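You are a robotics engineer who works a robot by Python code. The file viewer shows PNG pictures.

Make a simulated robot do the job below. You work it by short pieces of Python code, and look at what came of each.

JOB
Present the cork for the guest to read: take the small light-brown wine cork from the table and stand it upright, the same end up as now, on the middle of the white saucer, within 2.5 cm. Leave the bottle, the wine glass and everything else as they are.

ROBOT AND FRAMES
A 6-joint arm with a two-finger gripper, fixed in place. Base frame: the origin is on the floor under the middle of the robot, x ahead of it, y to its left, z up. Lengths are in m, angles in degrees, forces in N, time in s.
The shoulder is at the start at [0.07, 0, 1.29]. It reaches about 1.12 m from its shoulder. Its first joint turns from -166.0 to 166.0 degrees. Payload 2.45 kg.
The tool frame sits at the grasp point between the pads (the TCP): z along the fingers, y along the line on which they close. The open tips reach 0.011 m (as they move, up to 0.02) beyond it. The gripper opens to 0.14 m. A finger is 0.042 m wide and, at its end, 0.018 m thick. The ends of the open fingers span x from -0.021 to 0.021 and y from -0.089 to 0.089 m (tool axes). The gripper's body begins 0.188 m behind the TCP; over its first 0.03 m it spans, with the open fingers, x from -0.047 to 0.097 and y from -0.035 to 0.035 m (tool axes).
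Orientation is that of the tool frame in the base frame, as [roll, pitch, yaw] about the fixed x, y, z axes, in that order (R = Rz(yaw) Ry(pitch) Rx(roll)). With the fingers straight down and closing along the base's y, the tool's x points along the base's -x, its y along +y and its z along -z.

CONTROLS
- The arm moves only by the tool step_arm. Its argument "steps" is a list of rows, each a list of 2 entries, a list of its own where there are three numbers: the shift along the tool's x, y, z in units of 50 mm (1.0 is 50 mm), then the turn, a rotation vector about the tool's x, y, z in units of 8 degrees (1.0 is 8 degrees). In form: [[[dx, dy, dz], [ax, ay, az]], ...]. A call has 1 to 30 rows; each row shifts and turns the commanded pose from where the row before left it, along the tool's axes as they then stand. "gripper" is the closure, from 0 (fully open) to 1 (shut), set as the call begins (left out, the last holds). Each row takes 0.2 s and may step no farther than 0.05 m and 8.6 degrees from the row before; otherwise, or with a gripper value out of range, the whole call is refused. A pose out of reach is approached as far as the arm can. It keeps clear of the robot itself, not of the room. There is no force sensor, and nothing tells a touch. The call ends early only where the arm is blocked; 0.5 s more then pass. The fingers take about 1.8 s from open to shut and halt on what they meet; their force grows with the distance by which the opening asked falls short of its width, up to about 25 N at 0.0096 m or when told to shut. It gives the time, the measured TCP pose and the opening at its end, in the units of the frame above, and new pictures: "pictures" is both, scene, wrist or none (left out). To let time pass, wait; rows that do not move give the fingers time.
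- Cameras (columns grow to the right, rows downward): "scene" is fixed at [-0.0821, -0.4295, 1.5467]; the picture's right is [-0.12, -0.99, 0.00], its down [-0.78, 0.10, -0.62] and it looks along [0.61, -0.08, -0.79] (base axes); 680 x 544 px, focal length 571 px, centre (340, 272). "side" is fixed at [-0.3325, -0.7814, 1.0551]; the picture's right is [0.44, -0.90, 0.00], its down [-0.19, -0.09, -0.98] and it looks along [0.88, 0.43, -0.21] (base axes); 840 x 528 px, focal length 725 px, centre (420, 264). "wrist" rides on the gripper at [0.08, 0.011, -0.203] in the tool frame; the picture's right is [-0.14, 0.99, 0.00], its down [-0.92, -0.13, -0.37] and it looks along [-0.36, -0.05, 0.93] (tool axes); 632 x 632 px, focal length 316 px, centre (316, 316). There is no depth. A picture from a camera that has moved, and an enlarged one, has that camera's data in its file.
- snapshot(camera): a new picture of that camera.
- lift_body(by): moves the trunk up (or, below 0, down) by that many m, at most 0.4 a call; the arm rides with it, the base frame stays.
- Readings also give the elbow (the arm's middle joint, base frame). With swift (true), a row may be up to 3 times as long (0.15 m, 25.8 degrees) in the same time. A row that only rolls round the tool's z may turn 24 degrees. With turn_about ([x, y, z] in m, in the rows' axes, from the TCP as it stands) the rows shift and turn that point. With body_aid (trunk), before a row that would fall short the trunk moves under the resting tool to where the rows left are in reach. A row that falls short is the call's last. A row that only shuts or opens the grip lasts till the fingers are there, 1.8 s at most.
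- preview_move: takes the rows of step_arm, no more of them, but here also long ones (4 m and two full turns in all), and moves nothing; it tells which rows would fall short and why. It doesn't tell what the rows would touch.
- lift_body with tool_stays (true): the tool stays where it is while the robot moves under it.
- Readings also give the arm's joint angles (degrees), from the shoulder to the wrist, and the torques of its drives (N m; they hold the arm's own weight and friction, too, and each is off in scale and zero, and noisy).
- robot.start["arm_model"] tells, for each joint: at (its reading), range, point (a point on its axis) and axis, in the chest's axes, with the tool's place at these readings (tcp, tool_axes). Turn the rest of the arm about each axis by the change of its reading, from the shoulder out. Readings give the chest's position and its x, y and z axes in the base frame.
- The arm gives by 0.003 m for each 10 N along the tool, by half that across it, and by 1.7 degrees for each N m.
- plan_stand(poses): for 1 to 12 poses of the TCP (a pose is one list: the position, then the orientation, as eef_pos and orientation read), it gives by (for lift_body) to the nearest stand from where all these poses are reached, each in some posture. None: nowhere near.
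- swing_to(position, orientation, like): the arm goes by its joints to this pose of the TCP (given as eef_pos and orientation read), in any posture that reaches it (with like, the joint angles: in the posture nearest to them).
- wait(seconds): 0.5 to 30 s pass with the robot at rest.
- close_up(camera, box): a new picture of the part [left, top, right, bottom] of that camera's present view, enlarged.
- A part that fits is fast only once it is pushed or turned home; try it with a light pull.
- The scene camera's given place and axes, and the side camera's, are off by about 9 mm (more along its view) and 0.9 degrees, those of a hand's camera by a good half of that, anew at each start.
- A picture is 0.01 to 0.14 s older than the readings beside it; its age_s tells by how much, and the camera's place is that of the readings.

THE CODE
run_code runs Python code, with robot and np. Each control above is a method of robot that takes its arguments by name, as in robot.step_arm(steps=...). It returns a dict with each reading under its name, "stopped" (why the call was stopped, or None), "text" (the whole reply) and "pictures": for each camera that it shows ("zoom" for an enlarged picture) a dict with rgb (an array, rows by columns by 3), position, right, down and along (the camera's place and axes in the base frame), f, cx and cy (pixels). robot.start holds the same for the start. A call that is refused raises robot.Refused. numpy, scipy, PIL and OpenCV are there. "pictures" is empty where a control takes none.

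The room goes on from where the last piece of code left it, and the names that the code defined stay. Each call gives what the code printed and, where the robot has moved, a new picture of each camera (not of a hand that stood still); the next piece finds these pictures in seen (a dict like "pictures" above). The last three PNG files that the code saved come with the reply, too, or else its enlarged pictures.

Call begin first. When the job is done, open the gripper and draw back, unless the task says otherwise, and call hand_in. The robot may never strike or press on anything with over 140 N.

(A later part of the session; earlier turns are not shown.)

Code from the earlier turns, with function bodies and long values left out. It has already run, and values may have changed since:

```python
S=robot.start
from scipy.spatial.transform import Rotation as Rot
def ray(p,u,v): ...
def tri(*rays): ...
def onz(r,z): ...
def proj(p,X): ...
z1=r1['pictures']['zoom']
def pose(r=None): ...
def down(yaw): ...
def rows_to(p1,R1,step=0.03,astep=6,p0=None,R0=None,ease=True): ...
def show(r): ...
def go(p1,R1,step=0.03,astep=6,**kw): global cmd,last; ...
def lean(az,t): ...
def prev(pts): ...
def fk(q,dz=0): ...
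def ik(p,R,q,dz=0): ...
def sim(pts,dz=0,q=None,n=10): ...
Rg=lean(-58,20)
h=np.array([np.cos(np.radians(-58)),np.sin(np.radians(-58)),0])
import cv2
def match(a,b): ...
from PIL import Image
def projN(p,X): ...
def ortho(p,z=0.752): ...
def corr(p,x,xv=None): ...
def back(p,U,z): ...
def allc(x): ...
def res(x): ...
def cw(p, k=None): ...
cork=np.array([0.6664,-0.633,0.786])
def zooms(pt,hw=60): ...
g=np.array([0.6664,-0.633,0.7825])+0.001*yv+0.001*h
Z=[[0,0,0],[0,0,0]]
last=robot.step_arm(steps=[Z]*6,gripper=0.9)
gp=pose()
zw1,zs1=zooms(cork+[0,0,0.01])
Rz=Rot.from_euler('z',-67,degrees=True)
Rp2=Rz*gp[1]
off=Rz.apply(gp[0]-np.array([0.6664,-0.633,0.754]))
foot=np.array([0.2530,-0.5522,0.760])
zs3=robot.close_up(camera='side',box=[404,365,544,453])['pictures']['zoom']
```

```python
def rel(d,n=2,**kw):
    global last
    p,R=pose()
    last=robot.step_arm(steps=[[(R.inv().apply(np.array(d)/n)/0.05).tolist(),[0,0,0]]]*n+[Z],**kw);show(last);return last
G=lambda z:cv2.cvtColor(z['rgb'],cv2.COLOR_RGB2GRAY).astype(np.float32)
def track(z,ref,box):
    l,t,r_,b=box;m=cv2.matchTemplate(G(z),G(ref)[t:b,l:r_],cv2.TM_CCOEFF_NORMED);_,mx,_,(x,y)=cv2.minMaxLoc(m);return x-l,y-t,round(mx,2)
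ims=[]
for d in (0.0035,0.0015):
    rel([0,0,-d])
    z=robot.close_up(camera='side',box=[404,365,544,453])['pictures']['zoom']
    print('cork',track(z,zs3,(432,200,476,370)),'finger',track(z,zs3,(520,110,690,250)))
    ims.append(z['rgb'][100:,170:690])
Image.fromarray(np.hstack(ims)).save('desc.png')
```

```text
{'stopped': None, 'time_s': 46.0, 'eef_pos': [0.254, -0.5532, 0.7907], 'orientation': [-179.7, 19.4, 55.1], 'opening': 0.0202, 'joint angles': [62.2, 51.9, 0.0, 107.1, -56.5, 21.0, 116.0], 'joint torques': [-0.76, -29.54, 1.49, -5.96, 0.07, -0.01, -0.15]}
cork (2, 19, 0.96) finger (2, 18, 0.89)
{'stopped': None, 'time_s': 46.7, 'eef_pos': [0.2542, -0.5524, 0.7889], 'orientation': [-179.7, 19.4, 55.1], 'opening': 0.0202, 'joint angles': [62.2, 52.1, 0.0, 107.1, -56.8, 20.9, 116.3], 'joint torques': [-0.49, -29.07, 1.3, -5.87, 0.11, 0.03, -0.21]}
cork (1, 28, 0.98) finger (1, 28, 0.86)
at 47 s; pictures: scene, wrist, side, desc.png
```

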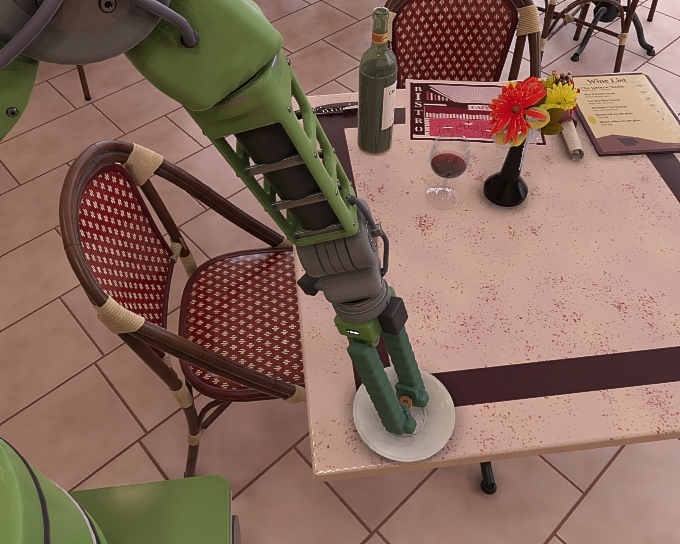

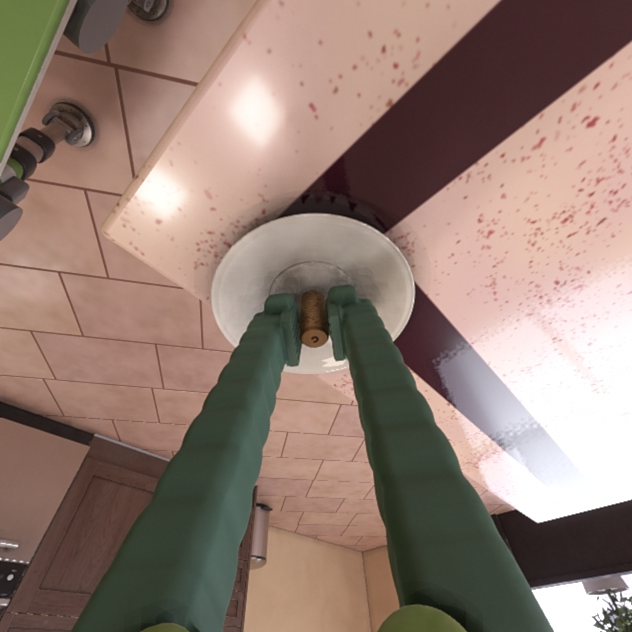

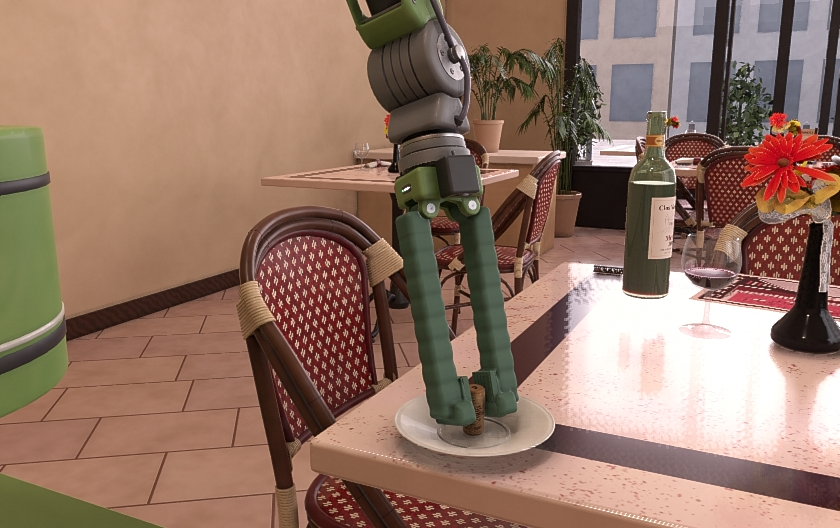

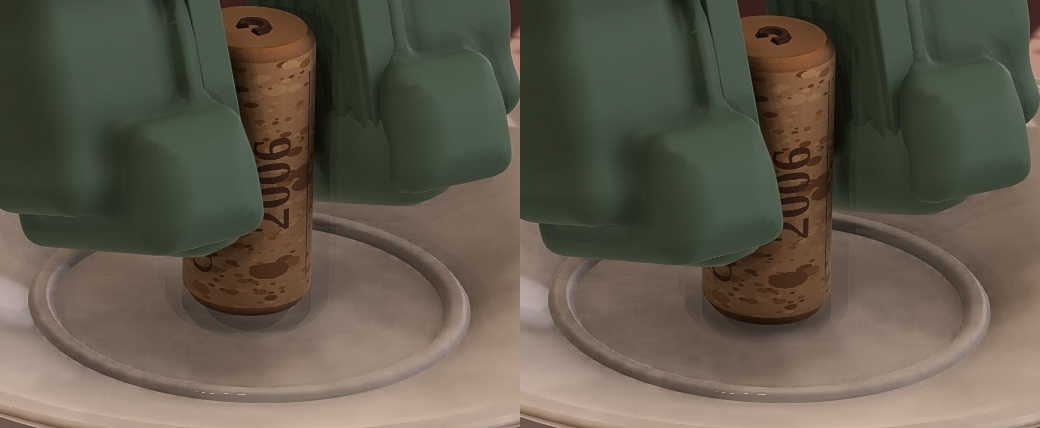

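```python
ims=[];py=28
for d in (0.001,0.001,0.001):
    rel([0,0,-d])
    z=robot.close_up(camera='side',box=[404,365,544,453])['pictures']['zoom']
    t=track(z,zs3,(432,200,476,370))
    print('cork',t,'finger',track(z,zs3,(520,110,690,250)))
    ims.append(z['rgb'][100:,170:690])
    if t[1]-py<=2: break
    py=t[1]
Image.fromarray(np.hstack(ims)).save('desc.png')
```

```text
{'stopped': None, 'time_s': 47.4, 'eef_pos': [0.2542, -0.5523, 0.7884], 'orientation': [-179.7, 19.4, 55.1], 'opening': 0.0202, 'joint angles': [62.2, 52.2, 0.0, 107.1, -57.0, 20.9, 116.5], 'joint torques': [-0.8, -28.81, 1.28, -5.54, -0.02, -0.15, -0.14]}
cork (0, 32, 0.96) finger (0, 31, 0.85)
{'stopped': None, 'time_s': 48.1, 'eef_pos': [0.2537, -0.5536, 0.7897], 'orientation': [-179.7, 19.4, 54.9], 'opening': 0.0202, 'joint angles': [62.2, 52.3, 0.0, 106.9, -56.6, 20.9, 116.1], 'joint torques': [-0.33, -27.12, 1.41, -5.42, -0.12, -0.37, -0.11]}
cork (1, 32, 0.96) finger (0, 32, 0.84)
at 48 s; pictures: scene, wrist, side, desc.png
```

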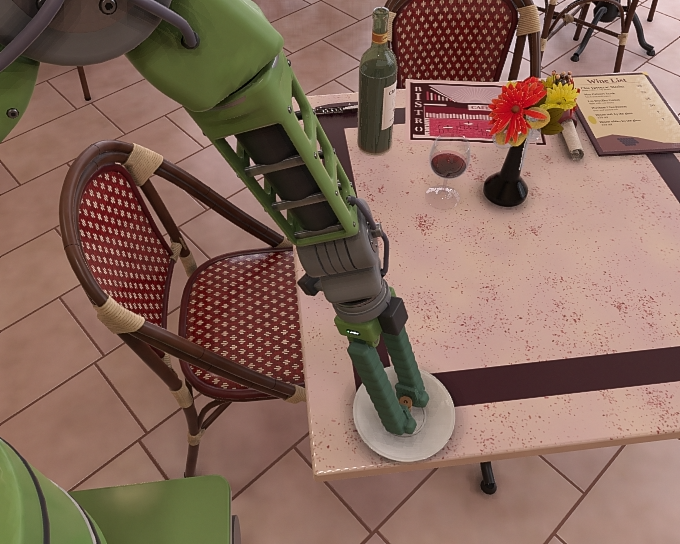

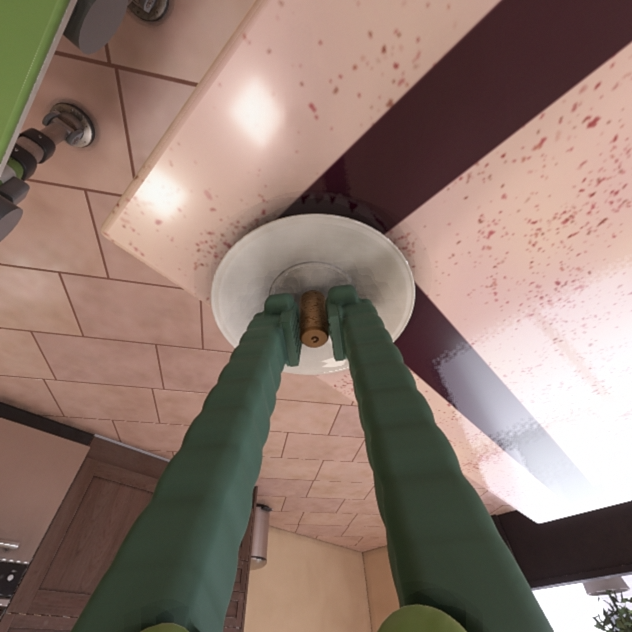

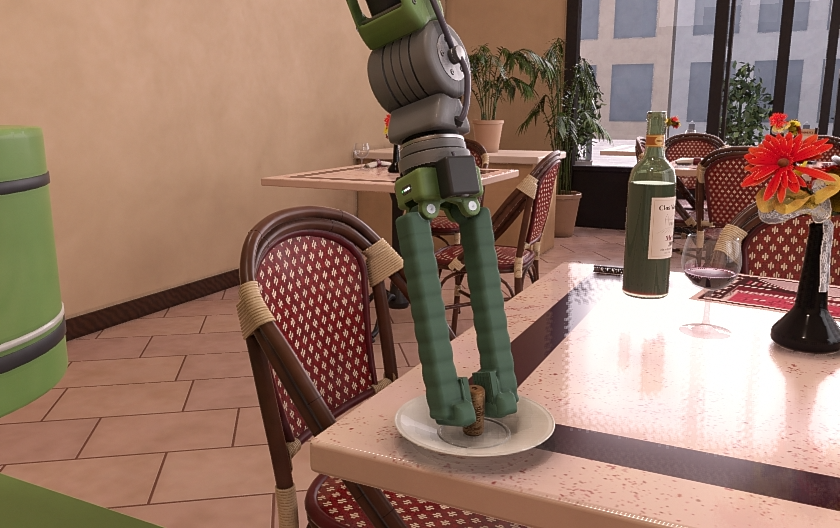

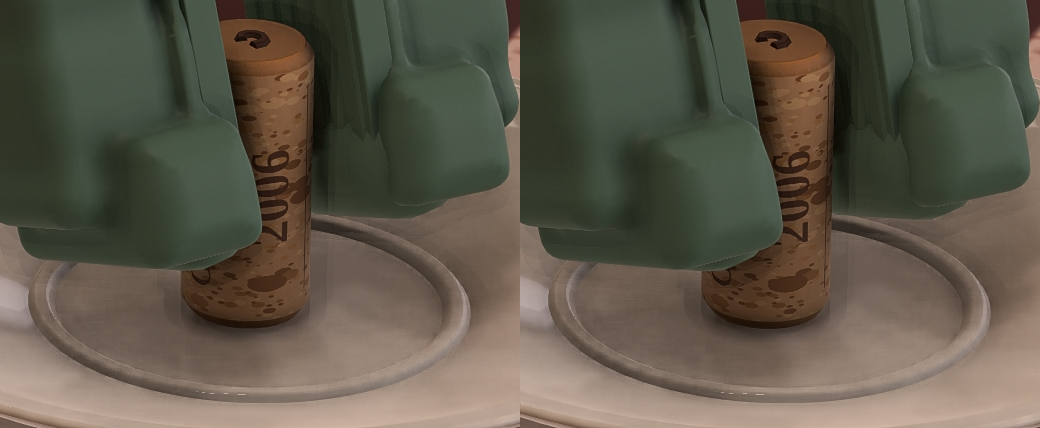

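```python
rel([0,0,0.0007])
last=robot.step_arm(steps=[Z]*4,gripper=0.825);show(last)
last=robot.step_arm(steps=[Z]*5,gripper=0.72);show(last)
z=robot.close_up(camera='side',box=[404,365,544,453])['pictures']['zoom']
zw4=robot.close_up(camera='wrist',box=[246,230,386,370])['pictures']['zoom']
```

```text
{'stopped': None, 'time_s': 48.8, 'eef_pos': [0.2537, -0.5537, 0.7897], 'orientation': [-179.8, 19.6, 55.1], 'opening': 0.0202, 'joint angles': [62.2, 52.2, 0.0, 107.1, -57.2, 20.9, 116.7], 'joint torques': [-1.29, -26.91, 1.52, -5.62, 0.08, -0.07, -0.19]}
{'stopped': None, 'time_s': 50.2, 'eef_pos': [0.2546, -0.5524, 0.7873], 'orientation': [-179.8, 19.6, 55.1], 'opening': 0.0243, 'joint angles': [62.2, 52.3, 0.0, 107.0, -57.3, 20.8, 116.8], 'joint torques': [-0.58, -29.44, 1.4, -5.59, 0.11, -0.05, -0.21]}
{'stopped': None, 'time_s': 51.8, 'eef_pos': [0.2546, -0.5524, 0.7873], 'orientation': [-179.8, 19.6, 55.1], 'opening': 0.0397, 'joint angles': [62.2, 52.3, 0.0, 107.0, -57.3, 20.8, 116.8], 'joint torques': [-0.81, -28.91, 1.44, -5.83, 0.09, 0.08, -0.17]}
at 52 s; pictures: scene, wrist, side, 071_zoom.png, 072_zoom.png
```

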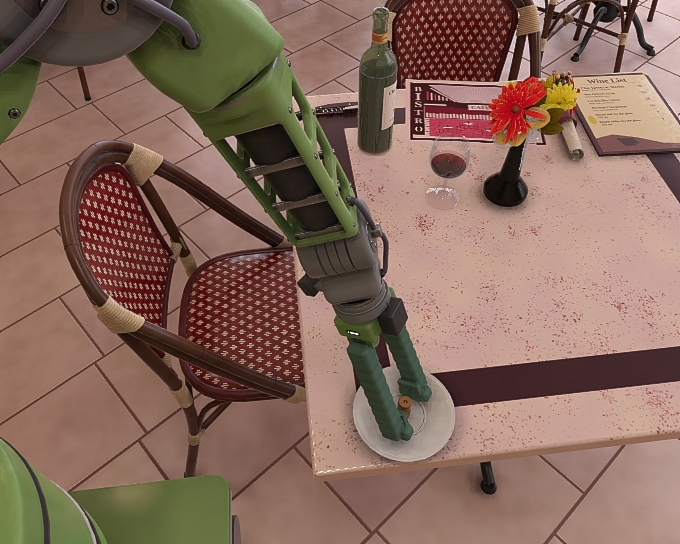

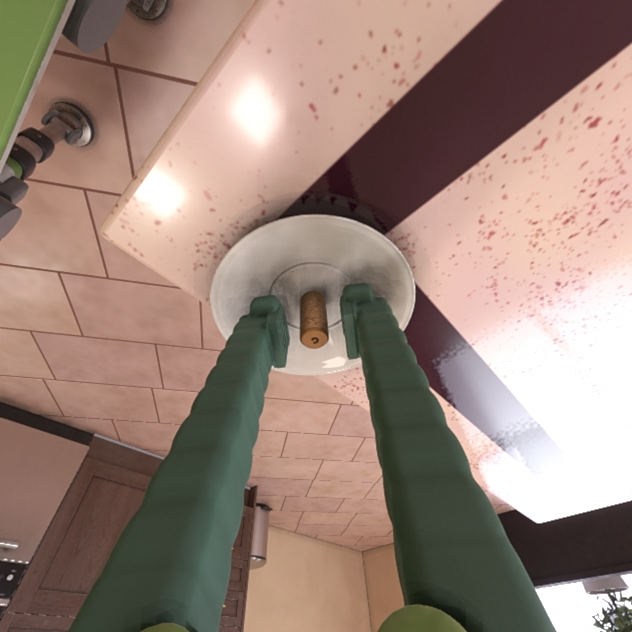

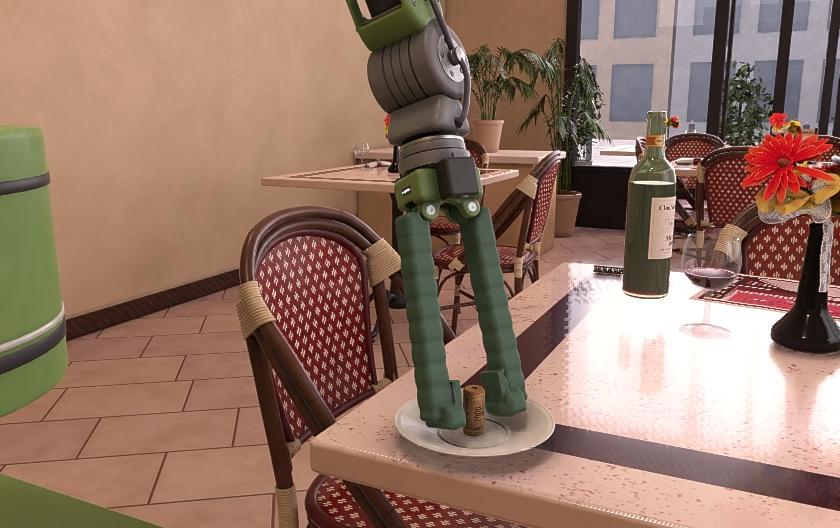

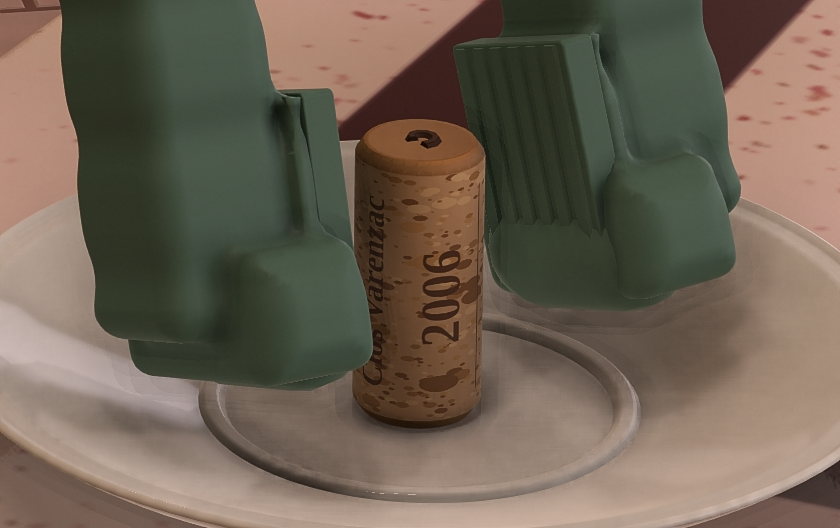

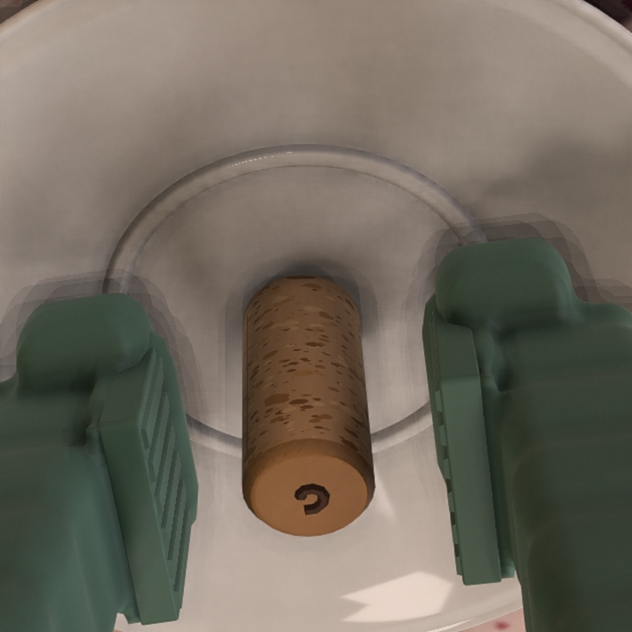

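```python
p,R=pose()
go(p+[0,0,0.09],R,step=0.012)
go([0.36,-0.48,1.0],R,gripper=0.0)
last=robot.wait(seconds=2);show(last)
sc=robot.snapshot(camera='scene')['pictures']['scene']
za=robot.close_up(camera='scene',box=[340,360,470,464])['pictures']['zoom']
zb2=robot.close_up(camera='side',box=[384,350,564,463])['pictures']['zoom']
zo=robot.close_up(camera='scene',box=[350,130,490,242])['pictures']['zoom']
Image.fromarray(np.hstack([za['rgb'][:528],zb2['rgb'][:528]])).save('final.png')
Image.fromarray(np.hstack([z1['rgb'],zo['rgb']])).save('others.png')
for n,b in dict(bottle=(358,90,398,156),glass=(425,137,472,210),vase=(482,150,530,210),saucer=(352,440,456,464),menu=(580,75,675,155)).items():
    print(n,track(sc,S['pictures']['scene'],b))
```

```text
{'stopped': None, 'time_s': 54.5, 'eef_pos': [0.2535, -0.5523, 0.8779], 'orientation': [-179.8, 19.6, 55.1], 'opening': 0.0397, 'joint angles': [62.1, 41.6, 0.0, 109.6, -42.8, 26.1, 101.2], 'joint torques': [-0.74, -27.32, 1.26, -8.04, 0.02, -0.05, -0.23]}
{'stopped': None, 'time_s': 56.8, 'eef_pos': [0.3628, -0.4811, 0.9984], 'orientation': [-179.4, 19.5, 55.5], 'opening': 0.1396, 'joint angles': [48.1, 29.6, 0.0, 107.4, -28.9, 42.6, 97.9], 'joint torques': [-0.83, -24.83, 1.14, -9.68, 0.03, -0.03, -0.19]}
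{'stopped': None, 'time_s': 58.8, 'eef_pos': [0.363, -0.4811, 0.9986], 'orientation': [-179.4, 19.5, 55.5], 'opening': 0.1396, 'joint angles': [48.1, 29.6, 0.0, 107.4, -28.8, 42.6, 97.9], 'joint torques': [-0.11, -25.51, 1.4, -9.32, -0.08, -0.04, -0.14]}
bottle (0, 0, 1.0)
glass (0, 0, 1.0)
vase (0, 0, 1.0)
saucer (0, 0, 1.0)
menu (0, 0, 1.0)
at 59 s; pictures: scene, wrist, side, final.png, others.png
```

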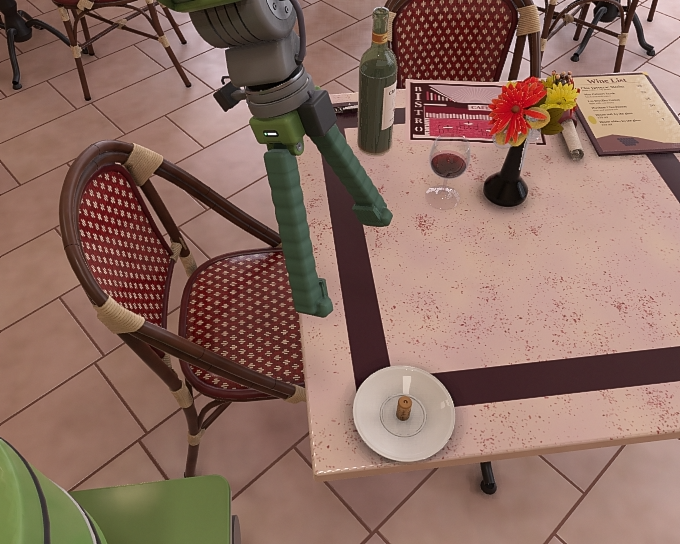

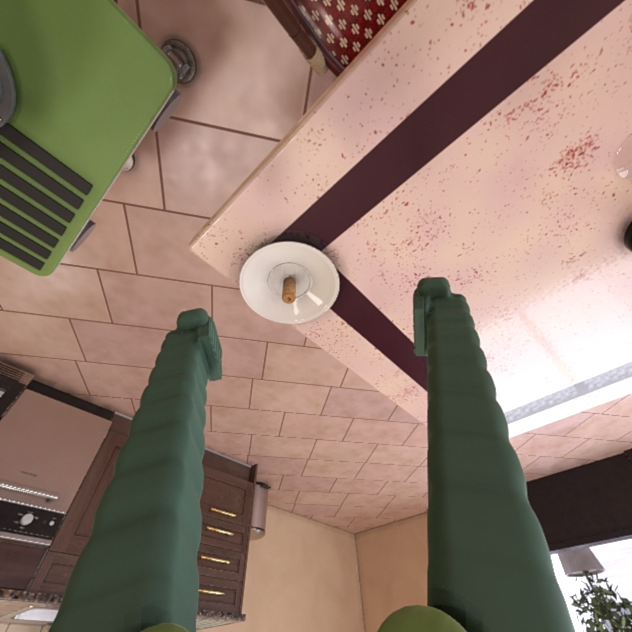

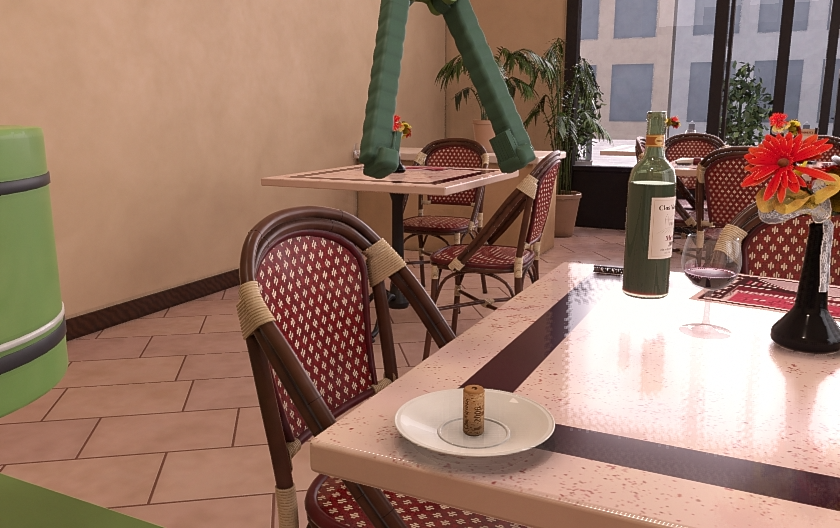

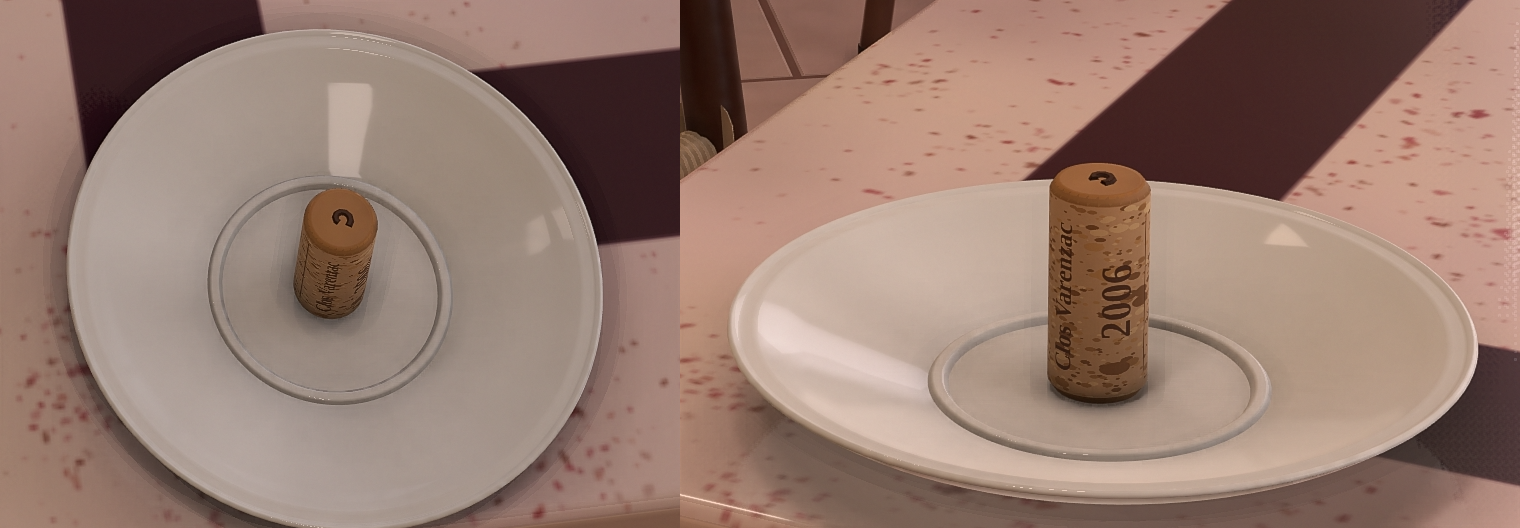

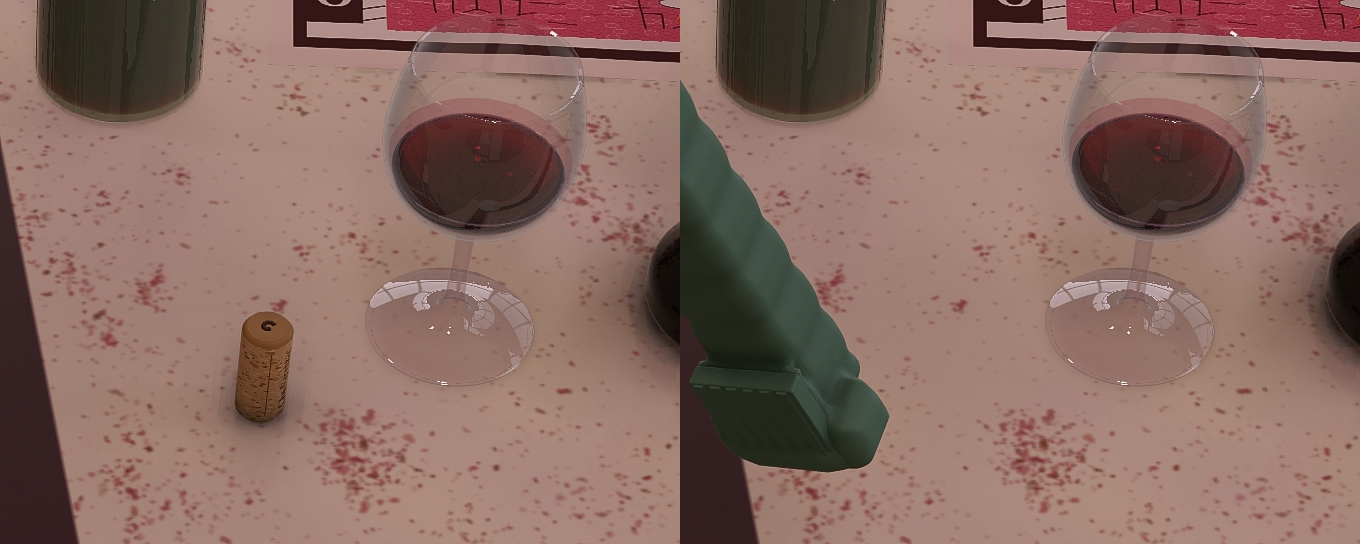

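Request:
hand_in()

```text
Handed in.
```

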